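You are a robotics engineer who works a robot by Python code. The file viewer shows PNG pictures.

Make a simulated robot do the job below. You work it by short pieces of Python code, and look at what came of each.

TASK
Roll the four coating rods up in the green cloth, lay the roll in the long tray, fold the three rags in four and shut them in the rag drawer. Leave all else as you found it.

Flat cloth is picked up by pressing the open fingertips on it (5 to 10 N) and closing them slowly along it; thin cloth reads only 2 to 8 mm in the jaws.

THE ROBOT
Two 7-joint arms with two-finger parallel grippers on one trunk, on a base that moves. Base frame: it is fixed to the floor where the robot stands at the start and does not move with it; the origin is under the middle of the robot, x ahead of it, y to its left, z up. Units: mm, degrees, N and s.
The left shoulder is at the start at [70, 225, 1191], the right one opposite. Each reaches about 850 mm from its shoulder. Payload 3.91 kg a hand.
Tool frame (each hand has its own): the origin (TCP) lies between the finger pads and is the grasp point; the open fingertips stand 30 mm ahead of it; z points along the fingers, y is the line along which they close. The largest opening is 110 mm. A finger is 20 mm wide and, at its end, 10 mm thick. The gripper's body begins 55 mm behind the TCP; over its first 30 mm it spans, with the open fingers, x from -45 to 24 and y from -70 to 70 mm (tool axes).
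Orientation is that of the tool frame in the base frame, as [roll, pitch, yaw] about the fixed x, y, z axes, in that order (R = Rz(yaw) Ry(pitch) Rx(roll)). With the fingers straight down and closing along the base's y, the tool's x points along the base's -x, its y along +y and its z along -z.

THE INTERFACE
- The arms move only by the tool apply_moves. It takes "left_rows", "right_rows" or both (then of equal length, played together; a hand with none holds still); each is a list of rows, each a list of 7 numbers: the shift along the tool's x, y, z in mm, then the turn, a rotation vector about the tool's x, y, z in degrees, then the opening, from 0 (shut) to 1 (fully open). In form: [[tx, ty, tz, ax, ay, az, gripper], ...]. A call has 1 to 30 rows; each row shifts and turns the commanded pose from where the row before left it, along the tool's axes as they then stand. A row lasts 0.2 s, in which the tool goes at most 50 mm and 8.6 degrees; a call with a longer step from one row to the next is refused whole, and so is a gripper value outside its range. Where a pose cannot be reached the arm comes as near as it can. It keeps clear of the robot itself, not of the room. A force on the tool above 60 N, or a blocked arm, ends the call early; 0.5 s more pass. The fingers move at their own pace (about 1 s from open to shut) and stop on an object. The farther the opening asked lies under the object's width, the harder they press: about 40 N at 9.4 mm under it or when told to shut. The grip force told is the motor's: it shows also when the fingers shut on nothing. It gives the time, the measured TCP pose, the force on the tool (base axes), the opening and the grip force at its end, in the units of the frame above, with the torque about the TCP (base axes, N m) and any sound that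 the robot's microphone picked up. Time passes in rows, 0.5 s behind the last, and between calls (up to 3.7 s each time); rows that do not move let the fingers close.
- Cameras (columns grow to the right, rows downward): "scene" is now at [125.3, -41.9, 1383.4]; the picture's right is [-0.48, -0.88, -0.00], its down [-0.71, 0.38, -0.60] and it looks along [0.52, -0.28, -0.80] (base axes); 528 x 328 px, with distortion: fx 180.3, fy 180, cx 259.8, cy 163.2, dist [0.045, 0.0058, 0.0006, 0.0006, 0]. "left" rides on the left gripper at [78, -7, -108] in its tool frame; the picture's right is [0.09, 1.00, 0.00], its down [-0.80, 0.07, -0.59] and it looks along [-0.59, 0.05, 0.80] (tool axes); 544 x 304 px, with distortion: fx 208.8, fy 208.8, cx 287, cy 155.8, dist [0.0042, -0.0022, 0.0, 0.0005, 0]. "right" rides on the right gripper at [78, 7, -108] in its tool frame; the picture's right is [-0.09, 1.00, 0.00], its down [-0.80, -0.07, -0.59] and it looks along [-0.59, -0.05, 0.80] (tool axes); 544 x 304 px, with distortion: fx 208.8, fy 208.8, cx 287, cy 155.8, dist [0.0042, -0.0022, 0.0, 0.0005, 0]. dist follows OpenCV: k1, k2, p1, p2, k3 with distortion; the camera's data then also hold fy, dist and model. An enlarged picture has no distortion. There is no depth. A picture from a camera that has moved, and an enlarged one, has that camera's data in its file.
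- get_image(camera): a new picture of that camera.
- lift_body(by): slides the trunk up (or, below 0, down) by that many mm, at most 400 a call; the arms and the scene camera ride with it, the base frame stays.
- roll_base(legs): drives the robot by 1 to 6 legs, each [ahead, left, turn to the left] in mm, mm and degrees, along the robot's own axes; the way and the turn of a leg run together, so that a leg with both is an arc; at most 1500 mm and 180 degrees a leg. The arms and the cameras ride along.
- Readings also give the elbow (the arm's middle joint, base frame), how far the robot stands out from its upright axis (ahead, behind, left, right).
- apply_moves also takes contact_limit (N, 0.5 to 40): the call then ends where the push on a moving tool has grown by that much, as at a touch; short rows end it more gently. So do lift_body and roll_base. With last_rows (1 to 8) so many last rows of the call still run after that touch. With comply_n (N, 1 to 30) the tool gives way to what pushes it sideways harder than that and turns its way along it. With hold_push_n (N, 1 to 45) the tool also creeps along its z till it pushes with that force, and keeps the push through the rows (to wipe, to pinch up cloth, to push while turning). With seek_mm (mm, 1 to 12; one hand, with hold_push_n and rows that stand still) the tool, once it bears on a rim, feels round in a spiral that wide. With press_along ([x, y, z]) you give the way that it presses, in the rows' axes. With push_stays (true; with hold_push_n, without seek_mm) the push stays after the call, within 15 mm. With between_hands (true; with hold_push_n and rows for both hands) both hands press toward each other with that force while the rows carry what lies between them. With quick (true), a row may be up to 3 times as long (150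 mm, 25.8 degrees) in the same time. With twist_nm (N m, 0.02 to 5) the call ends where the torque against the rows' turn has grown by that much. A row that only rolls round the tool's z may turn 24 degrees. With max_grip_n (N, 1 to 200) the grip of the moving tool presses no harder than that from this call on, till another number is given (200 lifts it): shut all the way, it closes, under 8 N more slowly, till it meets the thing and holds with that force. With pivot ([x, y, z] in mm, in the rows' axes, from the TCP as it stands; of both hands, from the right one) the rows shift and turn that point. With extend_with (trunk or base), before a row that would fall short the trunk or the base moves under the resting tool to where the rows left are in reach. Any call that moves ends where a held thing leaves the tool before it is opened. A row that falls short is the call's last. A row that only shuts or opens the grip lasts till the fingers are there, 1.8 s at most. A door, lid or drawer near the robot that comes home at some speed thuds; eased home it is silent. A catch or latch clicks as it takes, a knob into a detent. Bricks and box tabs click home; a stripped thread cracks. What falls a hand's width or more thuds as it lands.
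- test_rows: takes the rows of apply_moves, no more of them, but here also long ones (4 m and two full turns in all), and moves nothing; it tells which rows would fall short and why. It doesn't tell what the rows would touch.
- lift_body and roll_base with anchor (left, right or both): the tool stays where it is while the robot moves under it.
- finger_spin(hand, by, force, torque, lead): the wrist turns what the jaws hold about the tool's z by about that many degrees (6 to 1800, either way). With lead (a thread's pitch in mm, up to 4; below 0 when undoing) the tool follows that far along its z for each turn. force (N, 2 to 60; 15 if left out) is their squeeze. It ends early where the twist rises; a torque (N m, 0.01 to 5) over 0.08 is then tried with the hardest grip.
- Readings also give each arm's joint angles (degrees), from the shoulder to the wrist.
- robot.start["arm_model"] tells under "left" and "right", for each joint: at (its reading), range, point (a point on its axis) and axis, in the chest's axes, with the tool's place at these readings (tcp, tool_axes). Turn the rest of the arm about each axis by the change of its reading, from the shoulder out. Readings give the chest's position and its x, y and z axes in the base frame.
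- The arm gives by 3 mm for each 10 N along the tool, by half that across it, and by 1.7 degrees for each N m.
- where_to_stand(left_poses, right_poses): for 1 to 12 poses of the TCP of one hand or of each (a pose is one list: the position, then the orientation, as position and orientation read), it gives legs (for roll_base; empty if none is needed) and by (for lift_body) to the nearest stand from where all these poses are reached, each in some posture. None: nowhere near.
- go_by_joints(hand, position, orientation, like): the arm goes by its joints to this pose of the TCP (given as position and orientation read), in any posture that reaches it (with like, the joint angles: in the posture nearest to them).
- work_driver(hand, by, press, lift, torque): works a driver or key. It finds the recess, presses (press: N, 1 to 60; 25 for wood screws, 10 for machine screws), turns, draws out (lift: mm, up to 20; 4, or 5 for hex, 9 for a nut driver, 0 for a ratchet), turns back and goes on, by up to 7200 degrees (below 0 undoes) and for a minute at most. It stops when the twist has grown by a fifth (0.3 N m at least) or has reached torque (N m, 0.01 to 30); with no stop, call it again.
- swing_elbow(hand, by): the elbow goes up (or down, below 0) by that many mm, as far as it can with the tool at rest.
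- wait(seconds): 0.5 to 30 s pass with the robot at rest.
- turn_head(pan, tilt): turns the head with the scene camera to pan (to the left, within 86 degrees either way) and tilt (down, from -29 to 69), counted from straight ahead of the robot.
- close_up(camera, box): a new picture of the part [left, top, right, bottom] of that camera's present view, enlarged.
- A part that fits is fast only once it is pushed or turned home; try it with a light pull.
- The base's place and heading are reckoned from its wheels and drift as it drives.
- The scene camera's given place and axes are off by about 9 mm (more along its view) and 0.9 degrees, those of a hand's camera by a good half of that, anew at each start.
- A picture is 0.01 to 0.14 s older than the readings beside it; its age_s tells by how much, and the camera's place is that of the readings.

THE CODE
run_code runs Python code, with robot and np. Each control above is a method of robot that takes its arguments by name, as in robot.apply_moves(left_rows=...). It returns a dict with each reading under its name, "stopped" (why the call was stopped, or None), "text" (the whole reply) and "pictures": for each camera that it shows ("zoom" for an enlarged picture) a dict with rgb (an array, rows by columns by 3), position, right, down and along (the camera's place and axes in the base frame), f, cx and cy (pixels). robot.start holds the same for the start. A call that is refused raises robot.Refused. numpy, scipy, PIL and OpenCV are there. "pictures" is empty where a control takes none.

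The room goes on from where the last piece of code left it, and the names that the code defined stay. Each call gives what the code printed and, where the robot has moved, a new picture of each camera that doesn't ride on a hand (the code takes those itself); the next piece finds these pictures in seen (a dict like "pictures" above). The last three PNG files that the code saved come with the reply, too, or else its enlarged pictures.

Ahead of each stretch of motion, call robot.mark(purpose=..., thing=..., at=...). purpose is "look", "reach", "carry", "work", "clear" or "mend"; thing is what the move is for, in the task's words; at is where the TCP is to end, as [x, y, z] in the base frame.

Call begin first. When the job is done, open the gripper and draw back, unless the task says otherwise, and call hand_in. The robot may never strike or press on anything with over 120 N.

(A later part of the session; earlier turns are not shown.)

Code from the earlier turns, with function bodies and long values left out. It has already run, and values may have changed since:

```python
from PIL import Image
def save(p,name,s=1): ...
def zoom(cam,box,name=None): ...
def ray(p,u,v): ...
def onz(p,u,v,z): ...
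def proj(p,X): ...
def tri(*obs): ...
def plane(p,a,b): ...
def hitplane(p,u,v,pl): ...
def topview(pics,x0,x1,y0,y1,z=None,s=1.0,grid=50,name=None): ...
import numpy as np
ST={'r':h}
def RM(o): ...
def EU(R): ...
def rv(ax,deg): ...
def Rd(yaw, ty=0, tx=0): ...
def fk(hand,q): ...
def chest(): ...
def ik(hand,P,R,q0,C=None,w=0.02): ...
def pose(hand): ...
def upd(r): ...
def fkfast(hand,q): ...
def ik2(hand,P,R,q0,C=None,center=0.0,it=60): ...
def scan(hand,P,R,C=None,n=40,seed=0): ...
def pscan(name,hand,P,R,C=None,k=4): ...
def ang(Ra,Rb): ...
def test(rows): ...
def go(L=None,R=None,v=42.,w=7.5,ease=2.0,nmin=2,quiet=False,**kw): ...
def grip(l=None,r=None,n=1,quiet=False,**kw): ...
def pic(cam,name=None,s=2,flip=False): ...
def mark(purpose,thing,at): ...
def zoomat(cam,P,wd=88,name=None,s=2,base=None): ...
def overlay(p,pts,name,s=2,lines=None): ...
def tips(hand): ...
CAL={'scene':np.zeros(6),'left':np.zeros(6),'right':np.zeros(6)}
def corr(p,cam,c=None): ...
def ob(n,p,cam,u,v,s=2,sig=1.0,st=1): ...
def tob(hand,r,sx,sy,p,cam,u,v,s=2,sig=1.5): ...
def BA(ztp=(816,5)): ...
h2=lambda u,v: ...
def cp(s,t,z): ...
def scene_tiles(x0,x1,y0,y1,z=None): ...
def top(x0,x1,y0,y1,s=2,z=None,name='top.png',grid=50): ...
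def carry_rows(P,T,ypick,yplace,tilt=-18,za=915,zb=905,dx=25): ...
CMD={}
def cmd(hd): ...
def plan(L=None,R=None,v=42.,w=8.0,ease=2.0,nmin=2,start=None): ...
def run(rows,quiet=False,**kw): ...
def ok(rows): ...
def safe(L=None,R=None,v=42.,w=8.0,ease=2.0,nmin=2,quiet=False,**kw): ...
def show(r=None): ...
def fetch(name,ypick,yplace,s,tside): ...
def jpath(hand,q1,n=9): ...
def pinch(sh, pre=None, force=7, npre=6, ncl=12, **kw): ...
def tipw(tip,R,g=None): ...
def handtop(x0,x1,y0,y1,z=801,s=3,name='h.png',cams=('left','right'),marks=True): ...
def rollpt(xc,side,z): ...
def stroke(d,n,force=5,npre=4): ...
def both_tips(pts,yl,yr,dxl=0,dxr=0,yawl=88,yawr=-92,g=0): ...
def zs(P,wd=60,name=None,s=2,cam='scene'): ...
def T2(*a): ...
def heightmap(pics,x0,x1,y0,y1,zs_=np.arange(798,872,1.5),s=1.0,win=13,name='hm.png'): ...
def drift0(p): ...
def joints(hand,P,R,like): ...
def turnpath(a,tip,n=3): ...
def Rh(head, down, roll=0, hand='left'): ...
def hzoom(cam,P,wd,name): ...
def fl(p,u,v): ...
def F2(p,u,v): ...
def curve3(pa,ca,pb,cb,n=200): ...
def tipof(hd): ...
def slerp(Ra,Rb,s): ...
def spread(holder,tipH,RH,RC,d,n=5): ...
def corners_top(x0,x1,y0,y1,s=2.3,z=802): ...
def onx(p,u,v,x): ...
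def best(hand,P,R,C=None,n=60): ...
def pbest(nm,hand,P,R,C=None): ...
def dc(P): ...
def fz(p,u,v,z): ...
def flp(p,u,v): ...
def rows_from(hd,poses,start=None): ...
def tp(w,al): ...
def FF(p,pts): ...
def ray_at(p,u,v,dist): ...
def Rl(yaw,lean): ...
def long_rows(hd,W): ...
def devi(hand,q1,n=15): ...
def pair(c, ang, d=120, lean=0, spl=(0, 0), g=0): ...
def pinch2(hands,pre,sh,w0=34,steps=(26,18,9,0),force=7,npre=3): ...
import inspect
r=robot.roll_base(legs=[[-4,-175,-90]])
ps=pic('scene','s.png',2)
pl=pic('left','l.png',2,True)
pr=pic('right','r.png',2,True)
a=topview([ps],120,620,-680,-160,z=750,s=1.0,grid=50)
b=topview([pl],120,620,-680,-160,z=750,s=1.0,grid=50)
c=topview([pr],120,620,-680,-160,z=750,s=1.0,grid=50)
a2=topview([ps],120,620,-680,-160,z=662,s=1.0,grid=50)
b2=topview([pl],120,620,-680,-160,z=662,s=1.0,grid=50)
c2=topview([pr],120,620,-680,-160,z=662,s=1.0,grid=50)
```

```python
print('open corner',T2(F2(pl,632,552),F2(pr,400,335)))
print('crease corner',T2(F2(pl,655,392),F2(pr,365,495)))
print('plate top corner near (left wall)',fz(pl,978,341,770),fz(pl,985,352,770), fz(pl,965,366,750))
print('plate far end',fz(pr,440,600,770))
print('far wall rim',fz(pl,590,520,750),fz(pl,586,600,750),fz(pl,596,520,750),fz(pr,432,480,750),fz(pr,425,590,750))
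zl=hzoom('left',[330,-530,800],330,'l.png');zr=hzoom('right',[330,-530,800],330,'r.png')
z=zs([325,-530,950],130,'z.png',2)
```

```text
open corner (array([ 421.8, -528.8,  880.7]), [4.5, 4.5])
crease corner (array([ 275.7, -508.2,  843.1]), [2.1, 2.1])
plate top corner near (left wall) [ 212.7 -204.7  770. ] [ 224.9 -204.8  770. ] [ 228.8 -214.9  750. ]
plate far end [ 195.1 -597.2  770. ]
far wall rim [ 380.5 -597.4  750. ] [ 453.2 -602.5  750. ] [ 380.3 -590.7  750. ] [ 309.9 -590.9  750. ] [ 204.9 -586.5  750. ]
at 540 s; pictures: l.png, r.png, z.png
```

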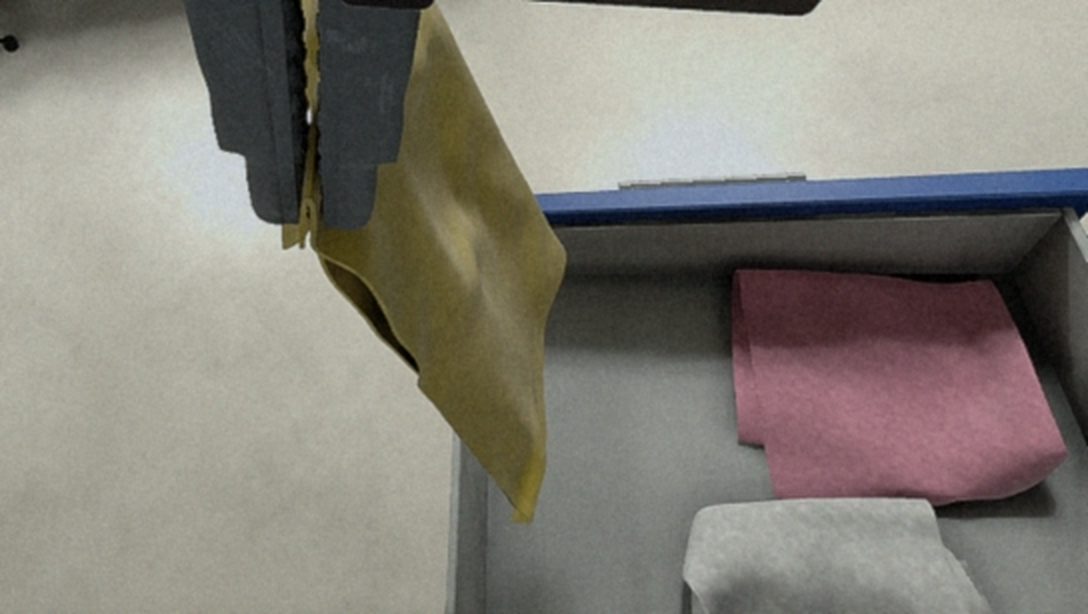

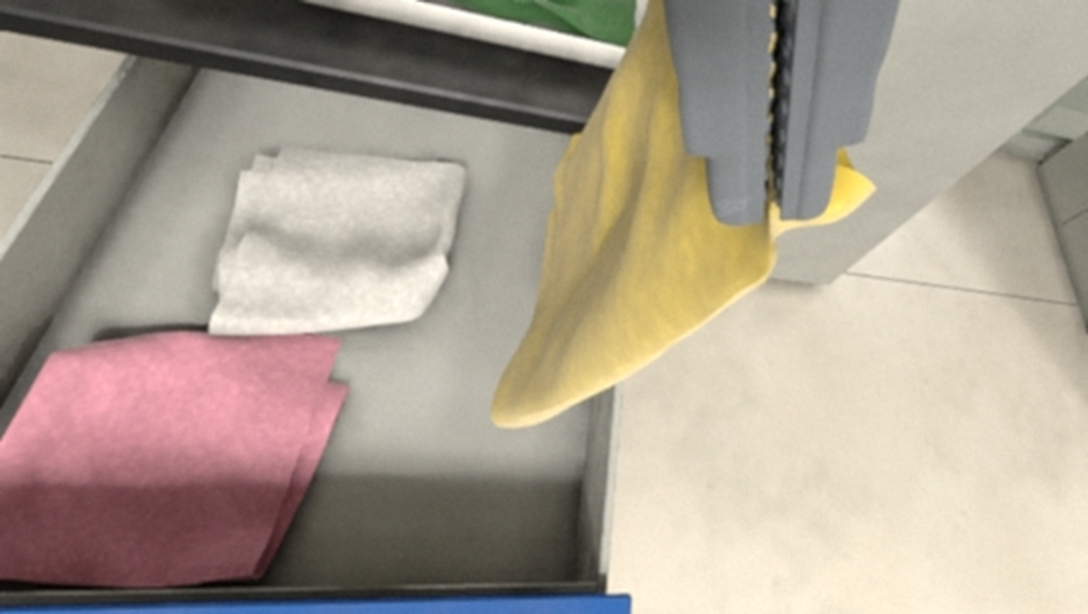

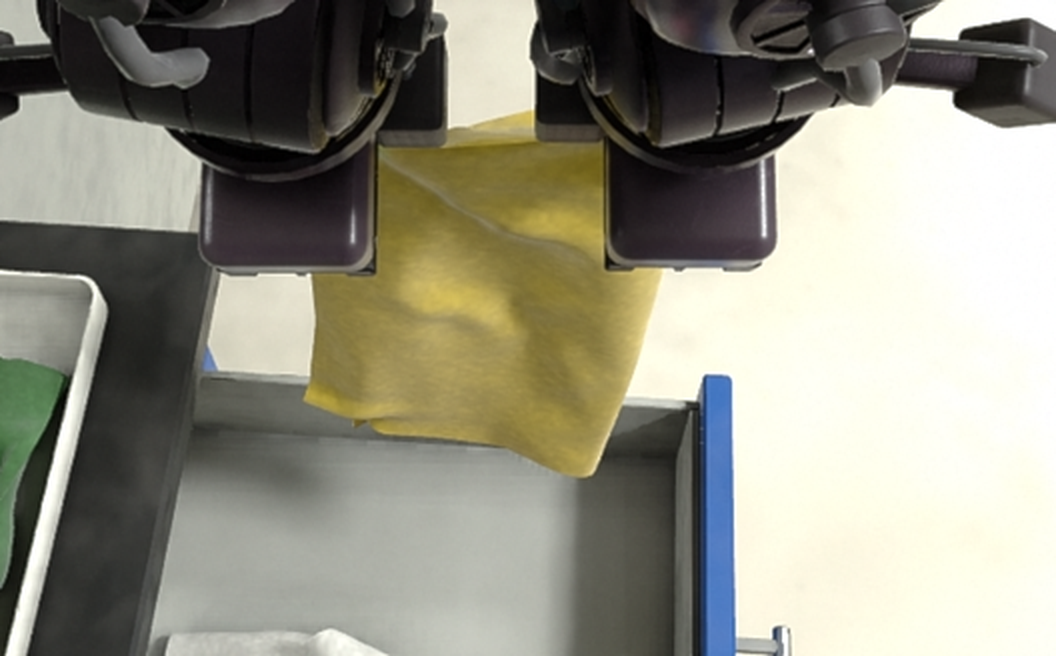

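```python
print('crease',T2(F2(zl,565,258),F2(zr,497,420)), T2(F2(zl,565,258),F2(zr,497,420),(z,592,476)))
for q in [(555,178),(570,137),(550,210)]:
    print('open',q,T2(F2(zl,522,520),F2(zr,*q)))
print('open l+s',T2(F2(zl,522,520),(z,305,400)),T2(F2(zl,545,460),(z,358,425)))
print('crease l+s',T2(F2(zl,565,258),(z,592,476)),'r+s',T2(F2(zr,497,420),(z,592,476)))
print(tipof('left'),tipof('right'))
print(CAL)
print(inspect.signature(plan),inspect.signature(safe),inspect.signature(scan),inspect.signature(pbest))
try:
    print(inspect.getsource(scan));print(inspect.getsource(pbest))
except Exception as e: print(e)
```

```text
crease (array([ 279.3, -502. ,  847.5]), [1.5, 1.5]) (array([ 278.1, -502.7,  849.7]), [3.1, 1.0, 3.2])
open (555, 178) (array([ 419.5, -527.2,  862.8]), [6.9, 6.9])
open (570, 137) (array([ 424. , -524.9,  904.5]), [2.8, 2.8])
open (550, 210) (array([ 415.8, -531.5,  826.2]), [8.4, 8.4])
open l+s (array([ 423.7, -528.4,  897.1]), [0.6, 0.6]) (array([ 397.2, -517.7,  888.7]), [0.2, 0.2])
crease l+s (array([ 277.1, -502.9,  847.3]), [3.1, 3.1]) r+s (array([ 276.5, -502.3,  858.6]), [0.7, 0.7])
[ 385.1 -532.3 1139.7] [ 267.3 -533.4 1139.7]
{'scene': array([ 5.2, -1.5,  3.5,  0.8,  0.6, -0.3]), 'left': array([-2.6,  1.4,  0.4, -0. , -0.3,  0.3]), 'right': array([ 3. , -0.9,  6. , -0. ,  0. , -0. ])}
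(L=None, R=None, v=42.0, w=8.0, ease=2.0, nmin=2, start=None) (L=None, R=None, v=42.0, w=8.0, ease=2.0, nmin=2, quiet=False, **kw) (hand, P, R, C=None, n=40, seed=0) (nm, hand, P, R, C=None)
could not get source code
at 540 s; pictures: none, as the robot has not moved
```

```python
gl=hzoom('left',tipof('left')+[-10,0,-10],75,'l.png');gr=hzoom('right',tipof('right')+[10,0,-10],75,'r.png')
z=zs([325,-545,1130],70,'z.png',2)
```

```text
at 540 s; pictures: l.png, r.png, z.png
```

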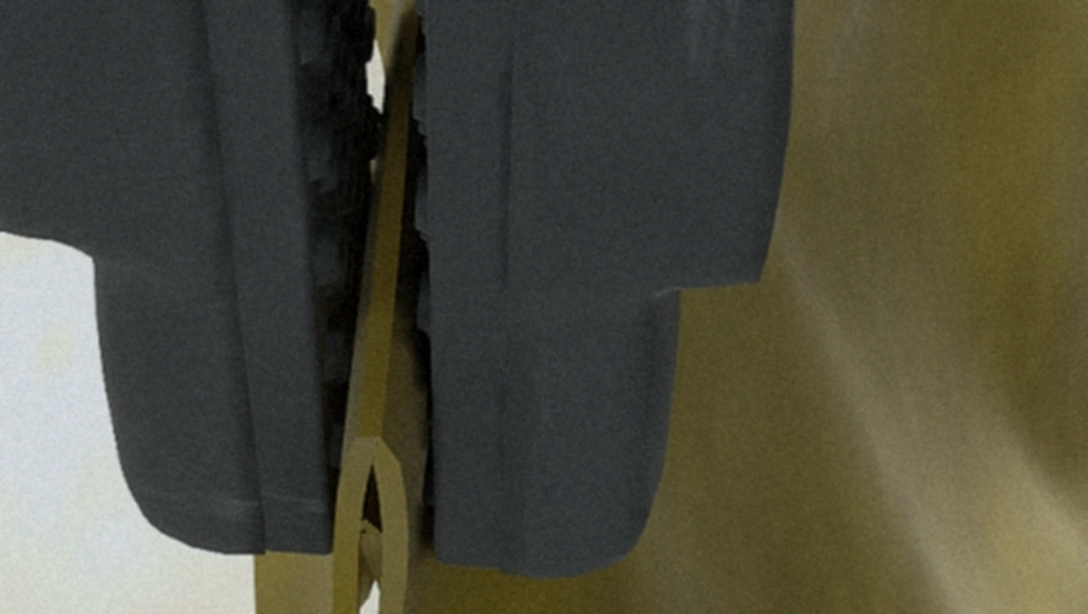

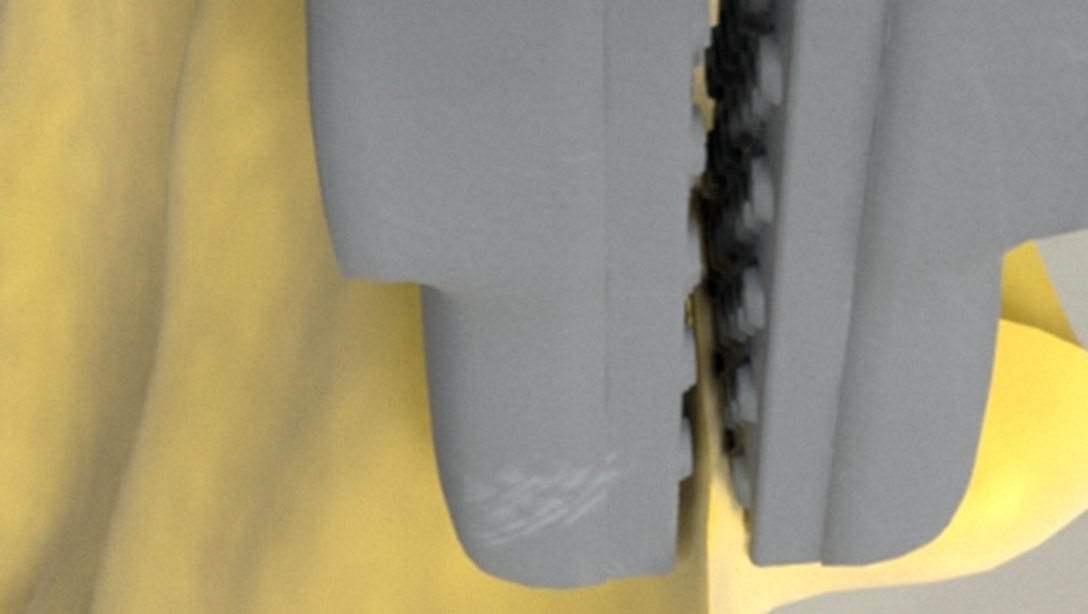

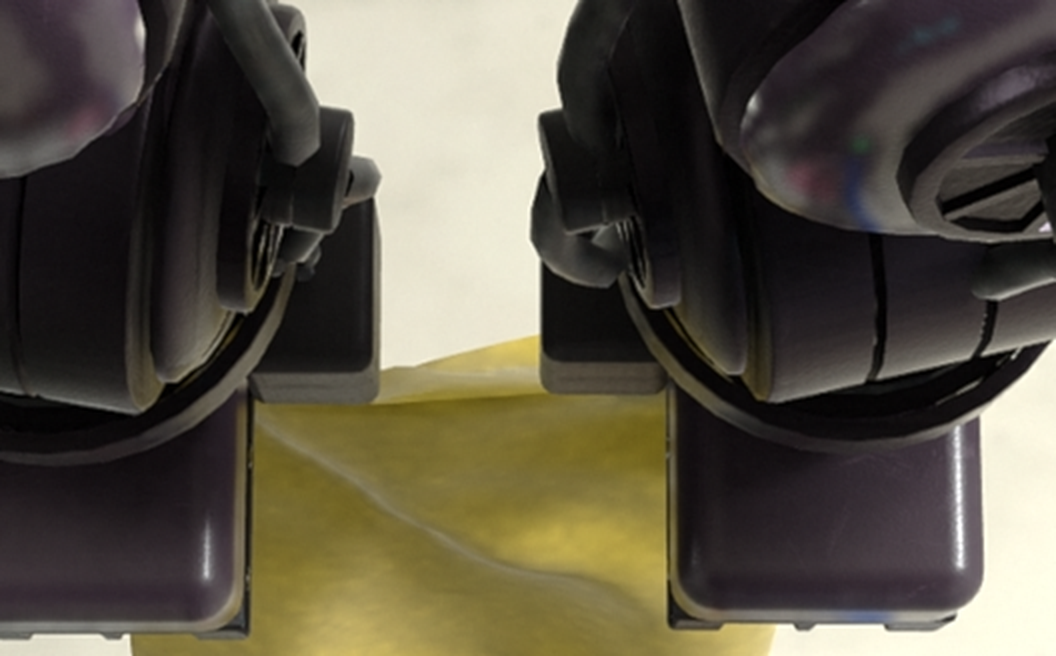

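```python
mark('carry','yellow rag',[326,-521,1077])
r=robot.lift_body(by=-90);upd(r);CMD.clear();show()
def two(xr,yr,zr,dx,dy,dz,lean,g=0,leanl=None,gl=None):
    # right fingertips at (xr,yr,zr); left offset by (dx,dy,dz)
    ang=-2.3
    u=np.array([np.cos(np.radians(ang)),np.sin(np.radians(ang)),0]);v=np.array([-u[1],u[0],0])
    Rr=rv(u,-lean)@Rd(ang+180);Lr=rv(u,-(lean if leanl is None else leanl))@Rd(ang)
    tr=np.array([xr,yr,zr],float);tl=tr+u*dx+v*dy+np.array([0,0,dz])
    return tipw(tl,Lr,g if gl is None else gl),tipw(tr,Rr,g)
W=[two(256,-560,1010,114,0,-22,20),two(254,-582,968,112,0,-32,20)]
rows=plan([w[0] for w in W],[w[1] for w in W],v=14,w=4)
print(len(rows['left_rows']),ok(rows))
pl=pic('left','l.png',2,True)
pr=pic('right','r.png',2,True)
```

```text
l [383.9, -520.3, 1078.7] [157.9, 0.0, 0.4] F [1.8, 0.0, 0.9] w 3.6 g 39.8 q [104, 24, -104, 125, -80, -16, 100]
r [266.6, -522.0, 1078.4] [-158.3, -0.4, 179.8] F [-0.5, -1.1, -1.5] w 2.1 g 38.5 q [119, 19, -118, 126, -65, -9, 103]
t 542.1 base [329.6, -109.2, -89.9] chest z 1335.3 []
12 True
at 542 s; pictures: scene, l.png, r.png
```

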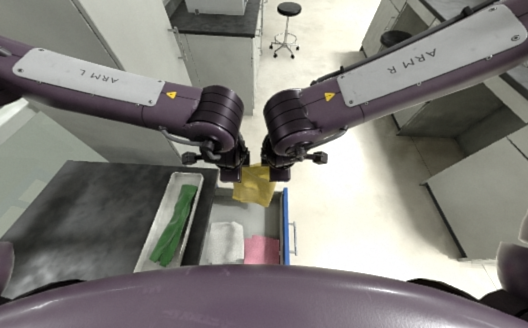

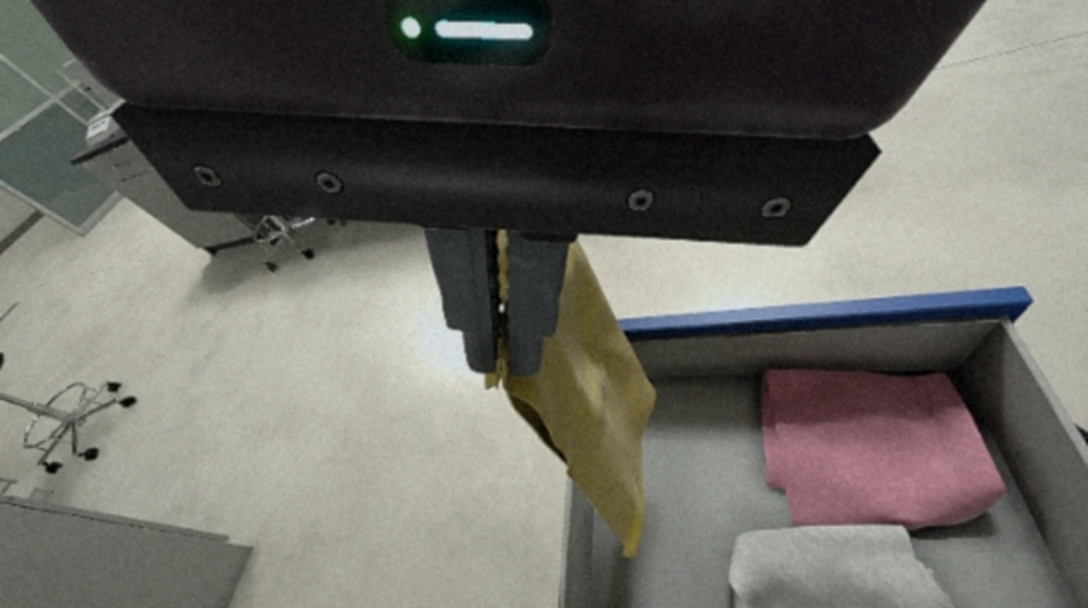

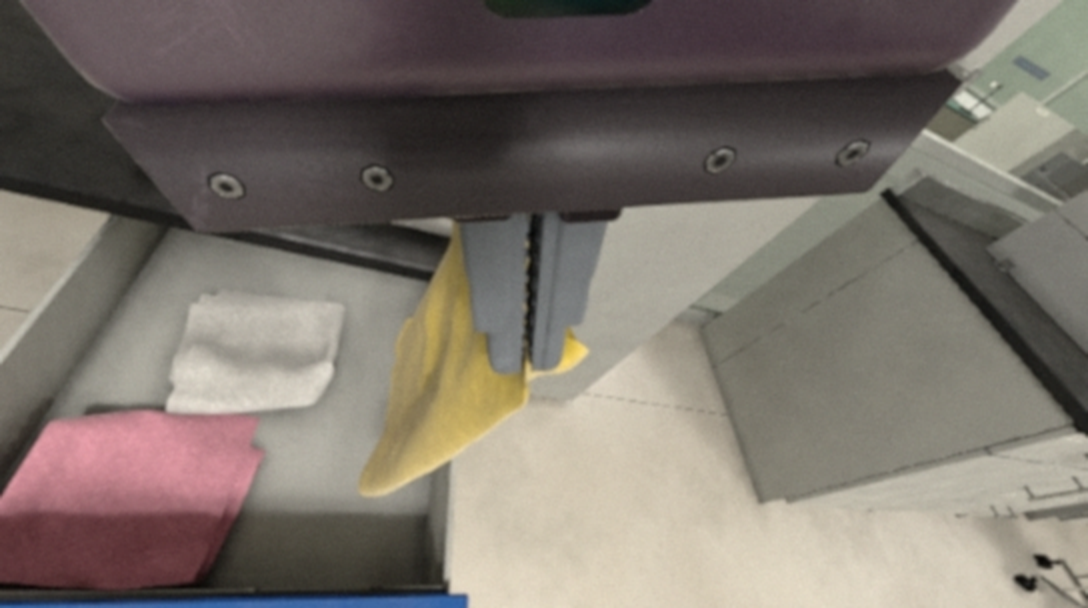

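```python
W=[two(258,-553,1012,115,0,-18,21),two(254,-576,972,112,0,-32,20)]
mark('carry','yellow rag',W[-1][1][0])
safe([w[0] for w in W],[w[1] for w in W],v=14,w=4)
robot.wait(seconds=0.5) if False else None
pl=pic('left','l.png',2,True)
pr=pic('right','r.png',2,True)
z=zs([325,-560,720],170,'z.png',2)
```

```text
l [366.2, -570.0, 966.7] [159.7, -0.1, -2.2] F [1.1, -0.5, 1.2] w 3.6 g 39.6 q [95, 18, -118, 106, -61, -23, 84]
r [254.3, -566.3, 998.9] [-159.7, -0.1, 177.8] F [0.4, -2.1, -1.0] w 2.1 g 38.1 q [108, 18, -126, 113, -57, -16, 93]
t 545.0 base [329.6, -109.1, -89.9] chest z 1335.0 []
at 545 s; pictures: scene, l.png, r.png, z.png
```

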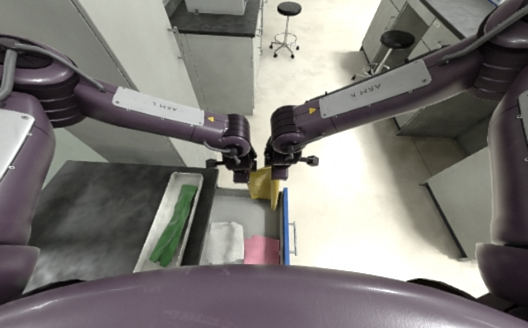

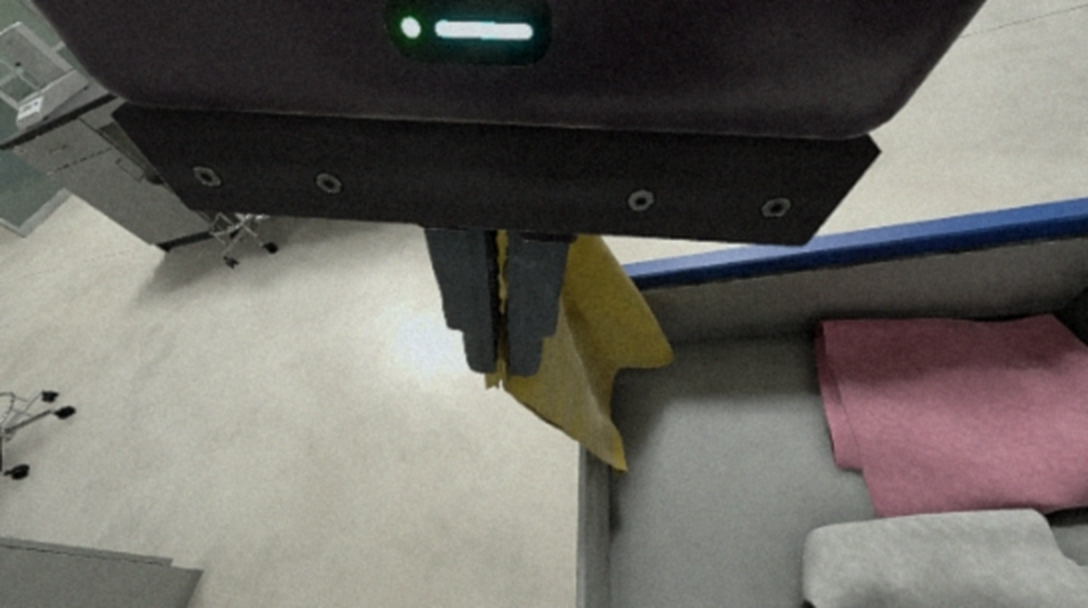

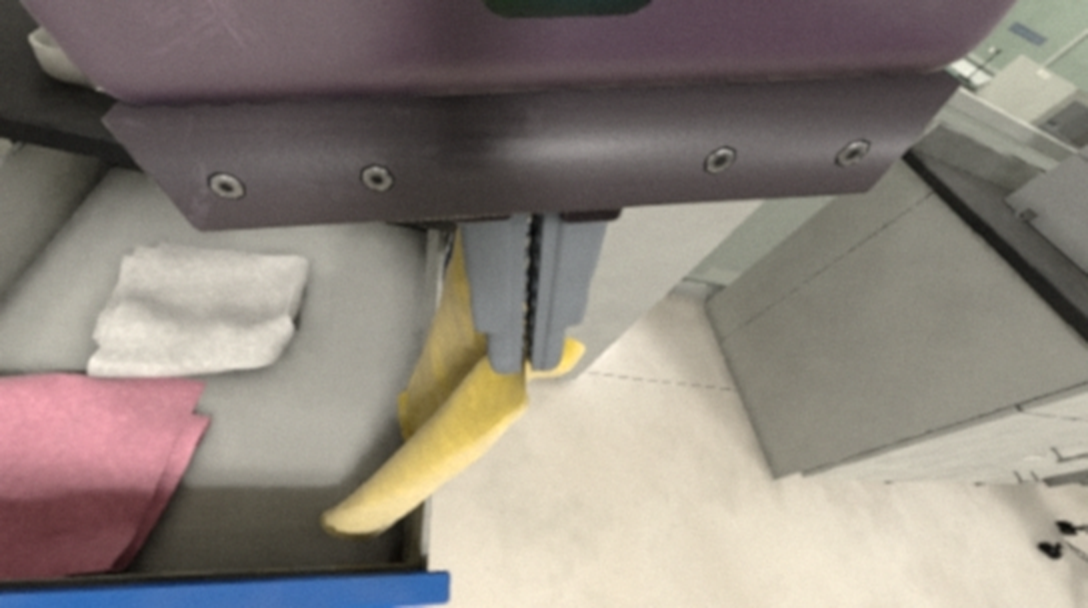

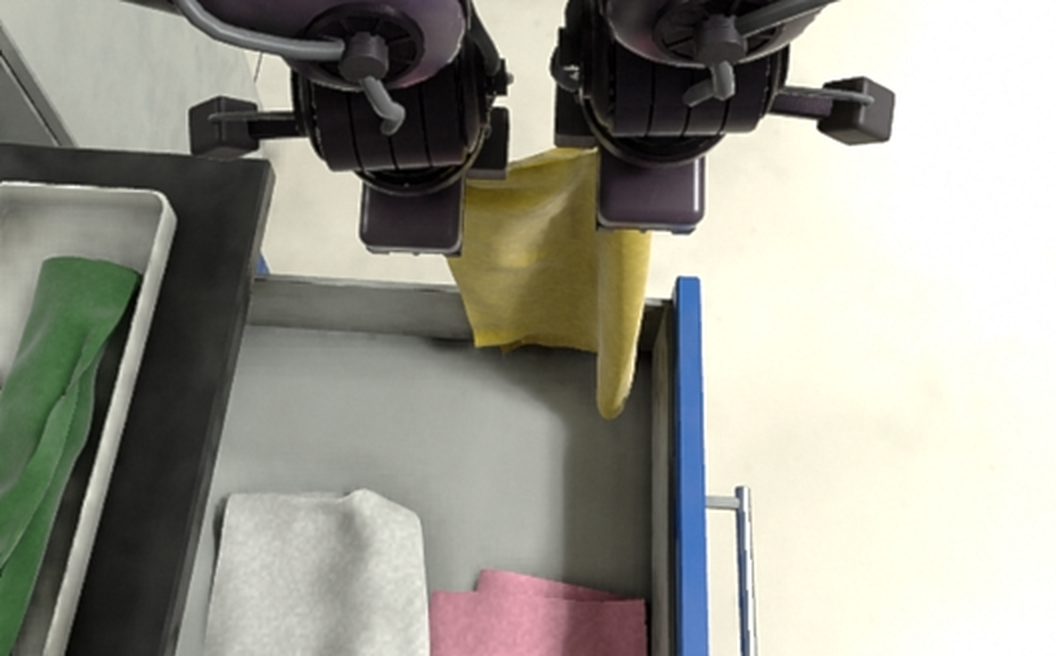

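```python
print('crease',T2(F2(pl,672,360),F2(pr,325,520)),T2(F2(pl,672,360),(z,612,418)))
print('open',T2(F2(pl,626,470),(z,476,346)))
print('mid',T2(F2(pl,617,370),F2(pr,405,440)))
```

```text
crease (array([ 247.1, -517.5,  683.7]), [1.4, 1.4]) (array([ 245.1, -519.1,  680.6]), [0.5, 0.5])
open (array([ 348.5, -570.8,  696.3]), [0.4, 0.4])
mid (array([ 288.1, -565.6,  757.1]), [2.6, 2.6])
at 545 s; pictures: none, as the robot has not moved
```

```python
W=[two(252,-586,970,120,7,-5,20)]
mark('mend','yellow rag',W[-1][1][0])
safe([w[0] for w in W],[w[1] for w in W],v=8,w=4)
pl=pic('left','l.png',2,True)
pr=pic('right','r.png',2,True)
z=zs([325,-560,720],170,'z.png',2)
```

```text
l [372.5, -574.1, 992.3] [160.2, 0.0, -2.0] F [1.1, 0.1, 0.7] w 3.6 g 40.3 q [98, 20, -116, 108, -63, -20, 84]
r [252.7, -575.4, 997.8] [-160.2, -0.1, 177.8] F [0.6, -0.3, 0.4] w 2.1 g 38.4 q [108, 18, -126, 111, -56, -15, 91]
t 546.7 base [329.6, -109.2, -89.9] chest z 1335.0 []
at 547 s; pictures: scene, l.png, r.png, z.png
```

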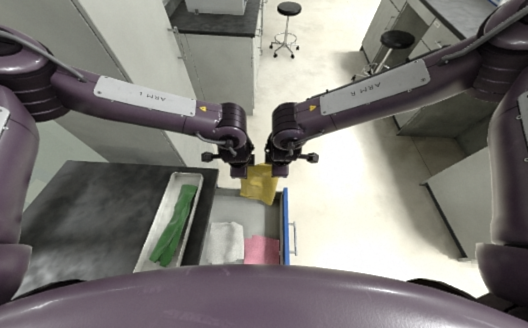

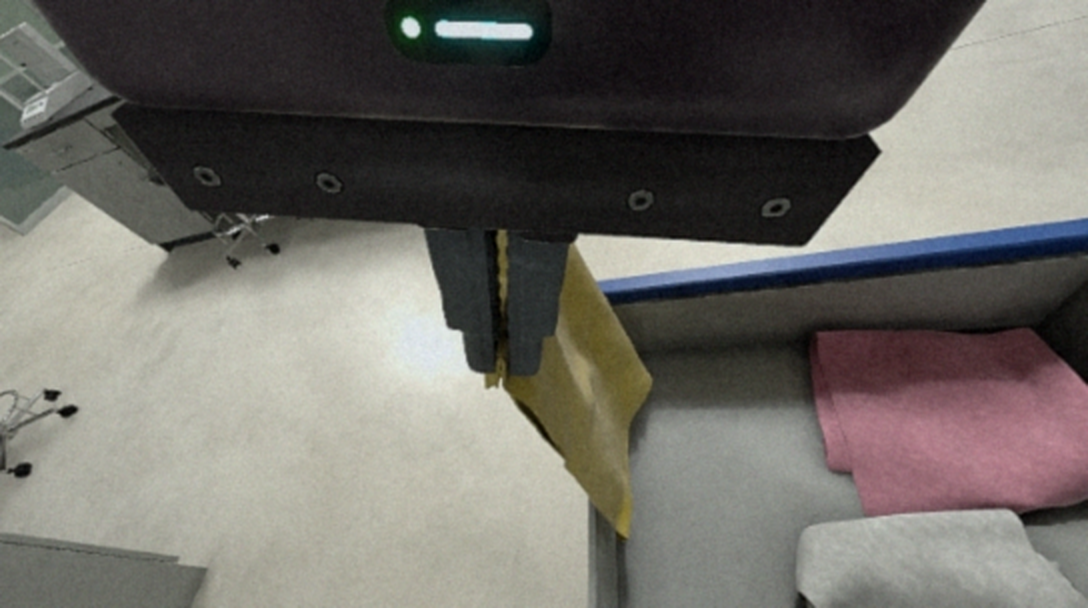

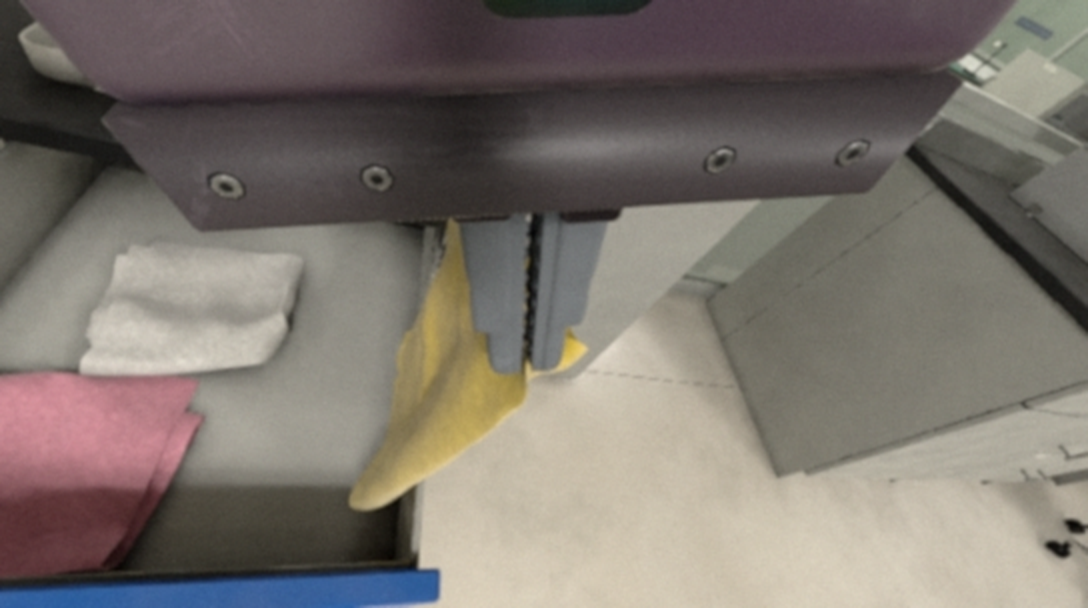

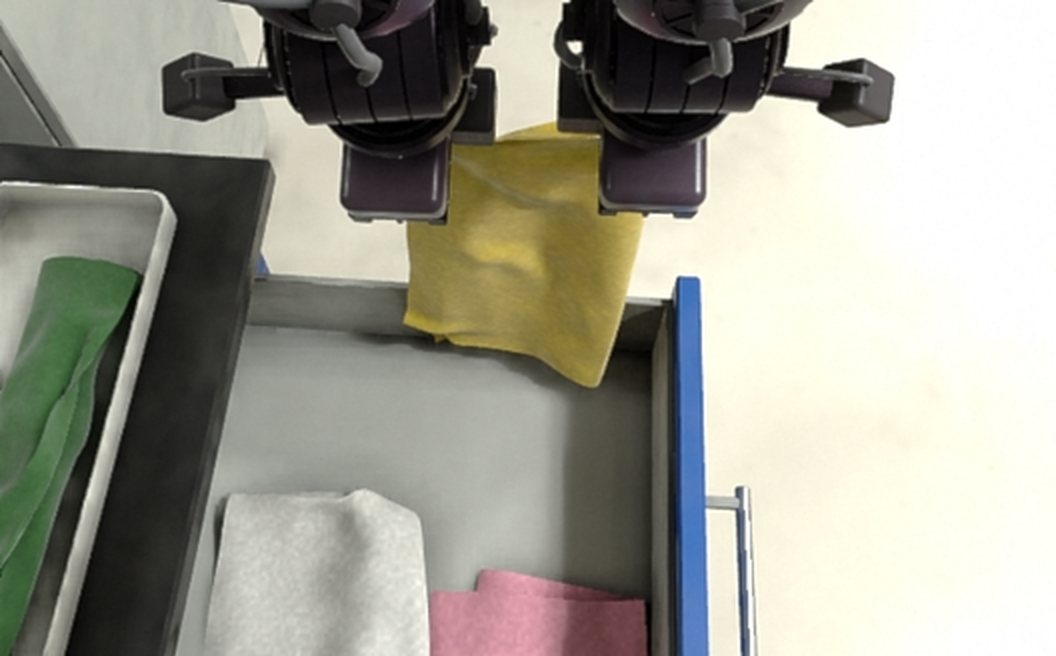

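```python
print('crease',T2(F2(pl,652,382),F2(pr,353,505)),T2(F2(pl,652,382),(z,594,387)))
print('open',T2(F2(pl,627,538),(z,404,323)))
print('open2',T2(F2(pl,632,500),(z,436,343)))
print('mid',T2(F2(pl,629,432),(z,520,353)))
print('wall foot',onz(z,*h2(260,326),660),onz(z,*h2(640,350),660),'rim',onz(z,*h2(260,280),750),onz(z,*h2(660,301),750))
print('plate',onz(z,*h2(678,290),770),onz(z,*h2(678,640),770),onz(z,*h2(652,360),660),onz(z,*h2(652,640),660))
print('pink',onz(z,*h2(482,572),662),onz(z,*h2(645,600),662))
```

```text
crease (array([ 256.7, -543.2,  675.1]), [0.1, 0.1]) (array([ 258.1, -543.6,  679.2]), [0.7, 0.7])
open (array([ 402.7, -577.8,  723. ]), [0.2, 0.2])
open2 (array([ 376.4, -570.1,  709.2]), [3.4, 3.4])
mid (array([ 313.5, -568.7,  691.1]), [2.2, 2.2])
wall foot [ 525.4 -601.1  660. ] [ 218.2 -581.9  660. ] rim [ 508.5 -600.2  750. ] [ 212.  -584.8  750. ]
plate [ 201.2 -584.7  770. ] [ 218.1 -352.   770. ] [ 209.1 -573.5  660. ] [ 221.5 -367.6  660. ]
pink [ 341.6 -412.2  662. ] [ 225.1 -393.5  662. ]
at 547 s; pictures: none, as the robot has not moved
```

```python
W=[two(251,-592,967,120,9,-3,42,leanl=30)]
mark('carry','yellow rag',W[-1][1][0])
safe([w[0] for w in W],[w[1] for w in W],v=8,w=5)
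pl=pic('left','l.png',2,True)
pr=pic('right','r.png',2,True)
z=zs([325,-560,720],170,'z.png',2)
```

```text
l [372.1, -572.9, 989.7] [149.9, -0.1, -2.4] F [1.3, 0.0, -0.1] w 3.4 g 39.8 q [98, 19, -120, 112, -62, -33, 88]
r [252.1, -571.9, 989.0] [-137.9, 0.1, 177.8] F [-1.5, -1.7, -1.1] w 2.1 g 38.8 q [102, 13, -130, 117, -62, -47, 105]
t 548.7 base [329.6, -109.2, -89.9] chest z 1334.6 []
at 549 s; pictures: scene, l.png, r.png, z.png
```

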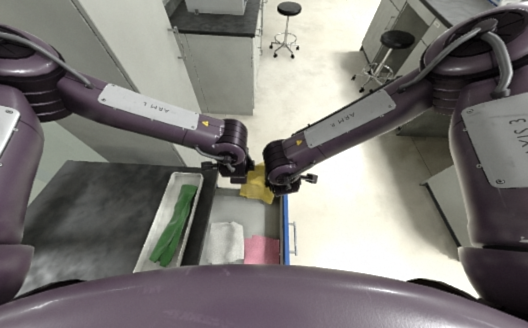

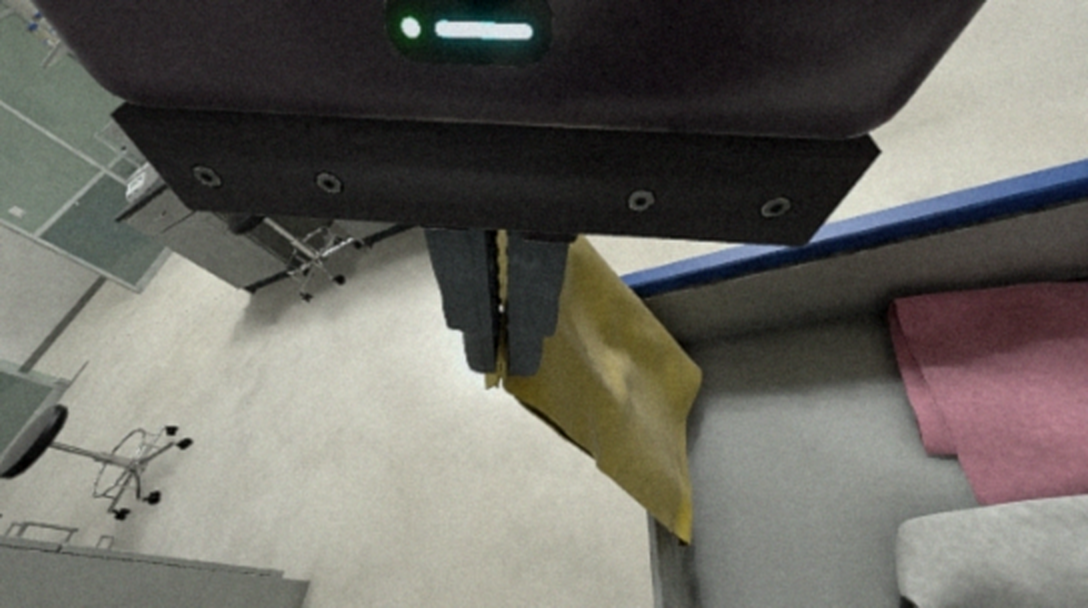

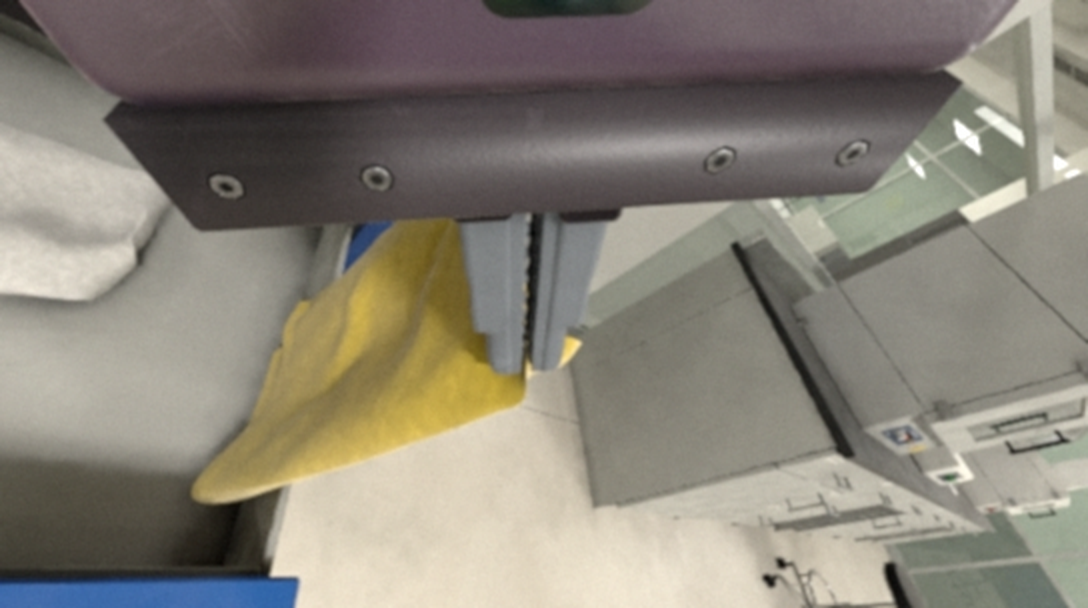

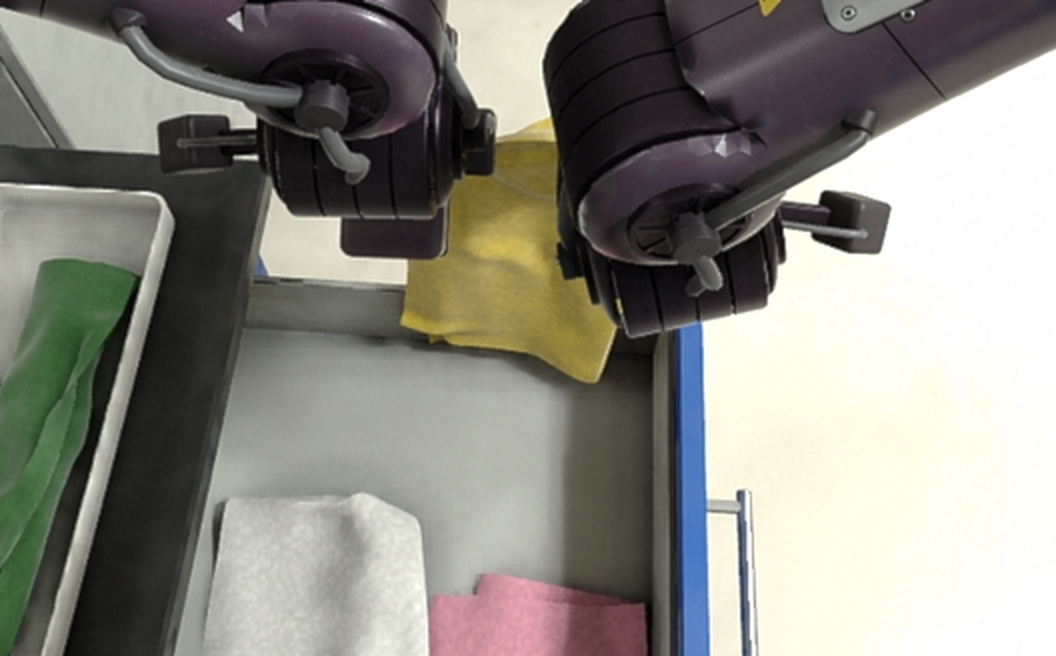

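```python
print('crease',T2(F2(pl,701,376),F2(pr,194,494)),T2(F2(pl,701,376),(z,593,382)))
print('open',T2(F2(pl,690,544),(z,401,323)),T2(F2(pl,690,544),F2(pr,300,302)))
print('mid',T2(F2(pl,685,428),(z,520,353)))
print('edge'); curve3(pl,FF(pl,[(590,244),(630,290),(670,338)]),pr,FF(pr,[(524,402),(440,432),(350,462),(280,488),(215,503)]))
print(tipof('left'),tipof('right'))
```

```text
crease (array([ 258.8, -549.3,  674.4]), [1.5, 1.5]) (array([ 258.6, -551.3,  675.6]), [0.8, 0.8])
open (array([ 404.7, -580.6,  721.4]), [0.4, 0.4]) (array([ 406. , -577.9,  727.5]), [1.3, 1.3])
mid (array([ 313.8, -570.8,  691.6]), [1.8, 1.8])
edge
(497, 363) (array([ 237. , -585.5,  870.3]), [0.1, 0.1]) [714.4 152.5]
(457, 317) (array([ 239.3, -575.8,  809.1]), [0.1, 0.1]) [784.1 127.5]
(417, 269) (array([ 245.1, -563.5,  733.1]), [0.0, 0.0]) [848.5 109.4]
[ 371.5 -587.9  963.7] [ 251.4 -592.   966.7]
at 549 s; pictures: none, as the robot has not moved
```

```python
W=[two(250,-556,954,119,-12,-4,40,leanl=30),two(249,-520,946,115,-30,-5,35,leanl=28),two(248,-500,924,115,-31,-6,30,leanl=26),two(248,-490,906,115,-31,-6,27,leanl=25)]
mark('work','yellow rag',W[-1][1][0])
safe([w[0] for w in W],[w[1] for w in W],v=14,w=5)
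pl=pic('left','l.png',2,True)
pr=pic('right','r.png',2,True)
z=zs([325,-540,700],170,'z.png',2)
```

```text
l [362.0, -513.4, 926.4] [155.0, -0.2, -2.4] F [2.1, 0.2, 1.2] w 3.4 g 39.6 q [90, 13, -123, 112, -60, -37, 93]
r [249.1, -476.6, 933.4] [-152.9, -0.1, 177.7] F [0.1, -1.1, 1.0] w 2.1 g 39.2 q [94, 12, -130, 121, -63, -42, 109]
t 552.0 base [329.6, -109.2, -89.9] chest z 1335.7 []
at 552 s; pictures: scene, l.png, r.png, z.png
```

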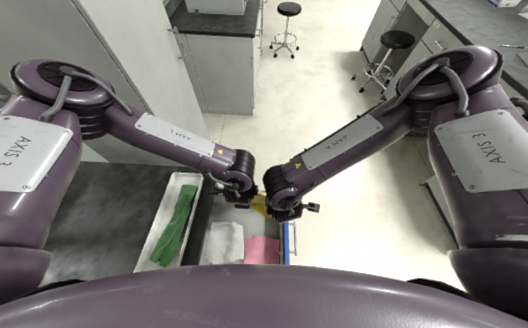

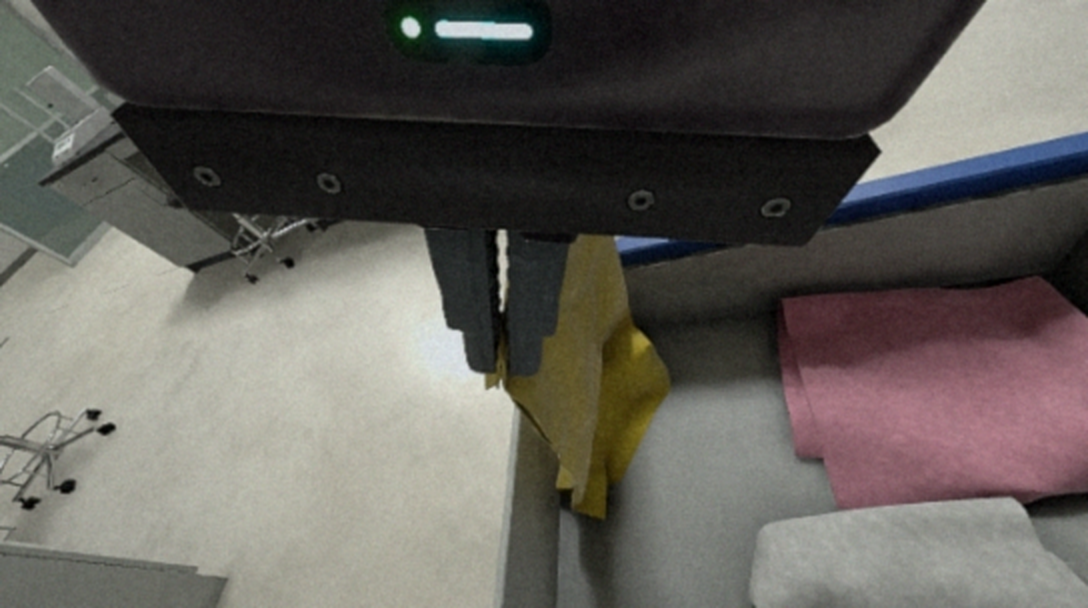

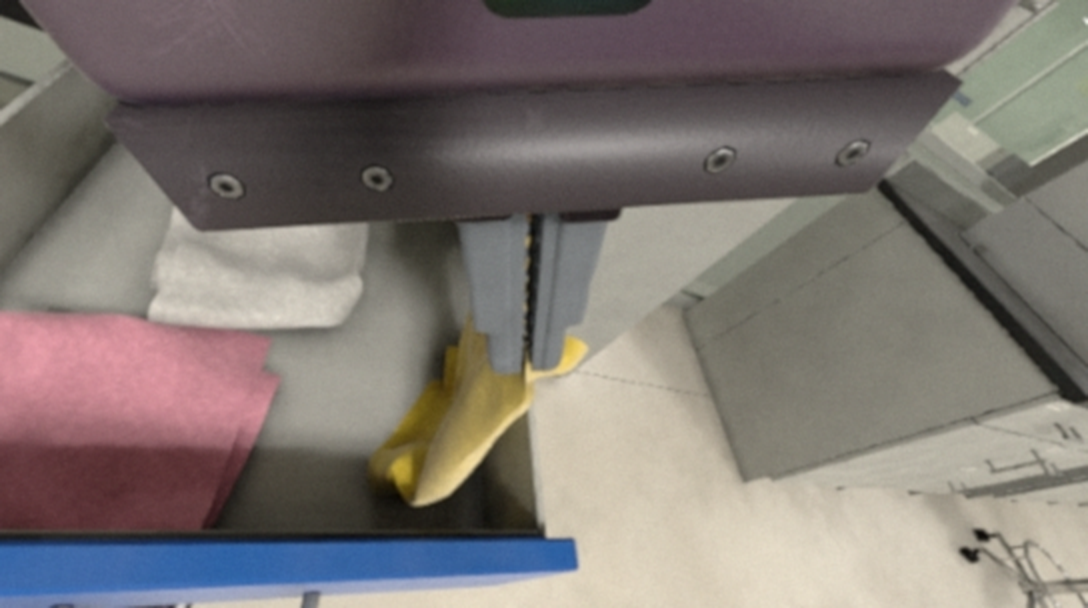

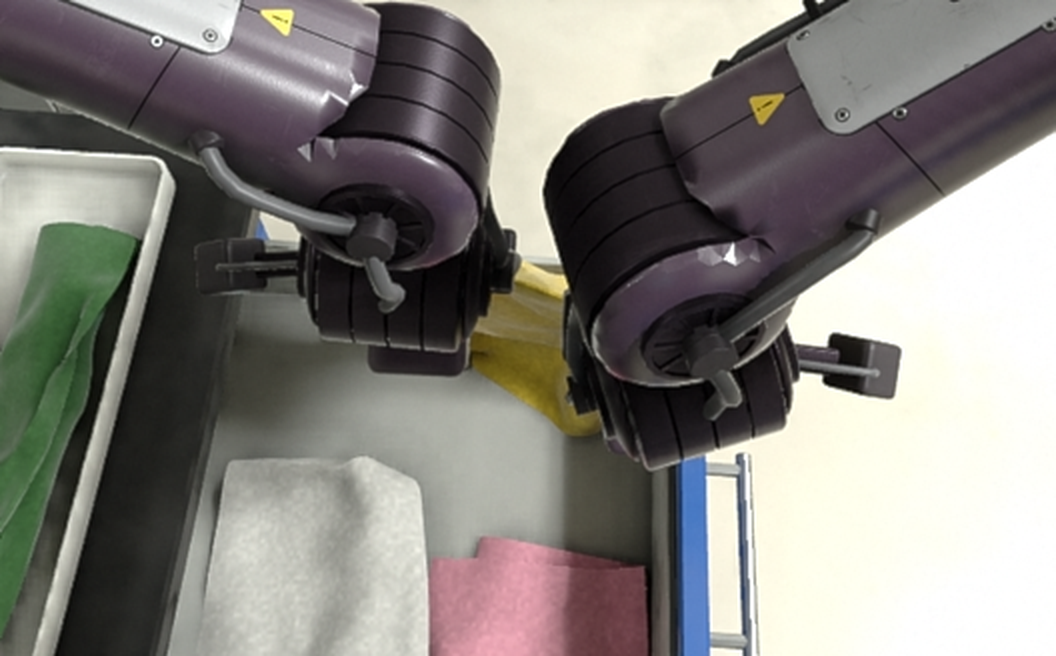

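```python
zl=hzoom('left',[310,-530,700],150,'l.png');zr=hzoom('right',[290,-520,700],150,'r.png')
```

```text
at 552 s; pictures: l.png, r.png
```

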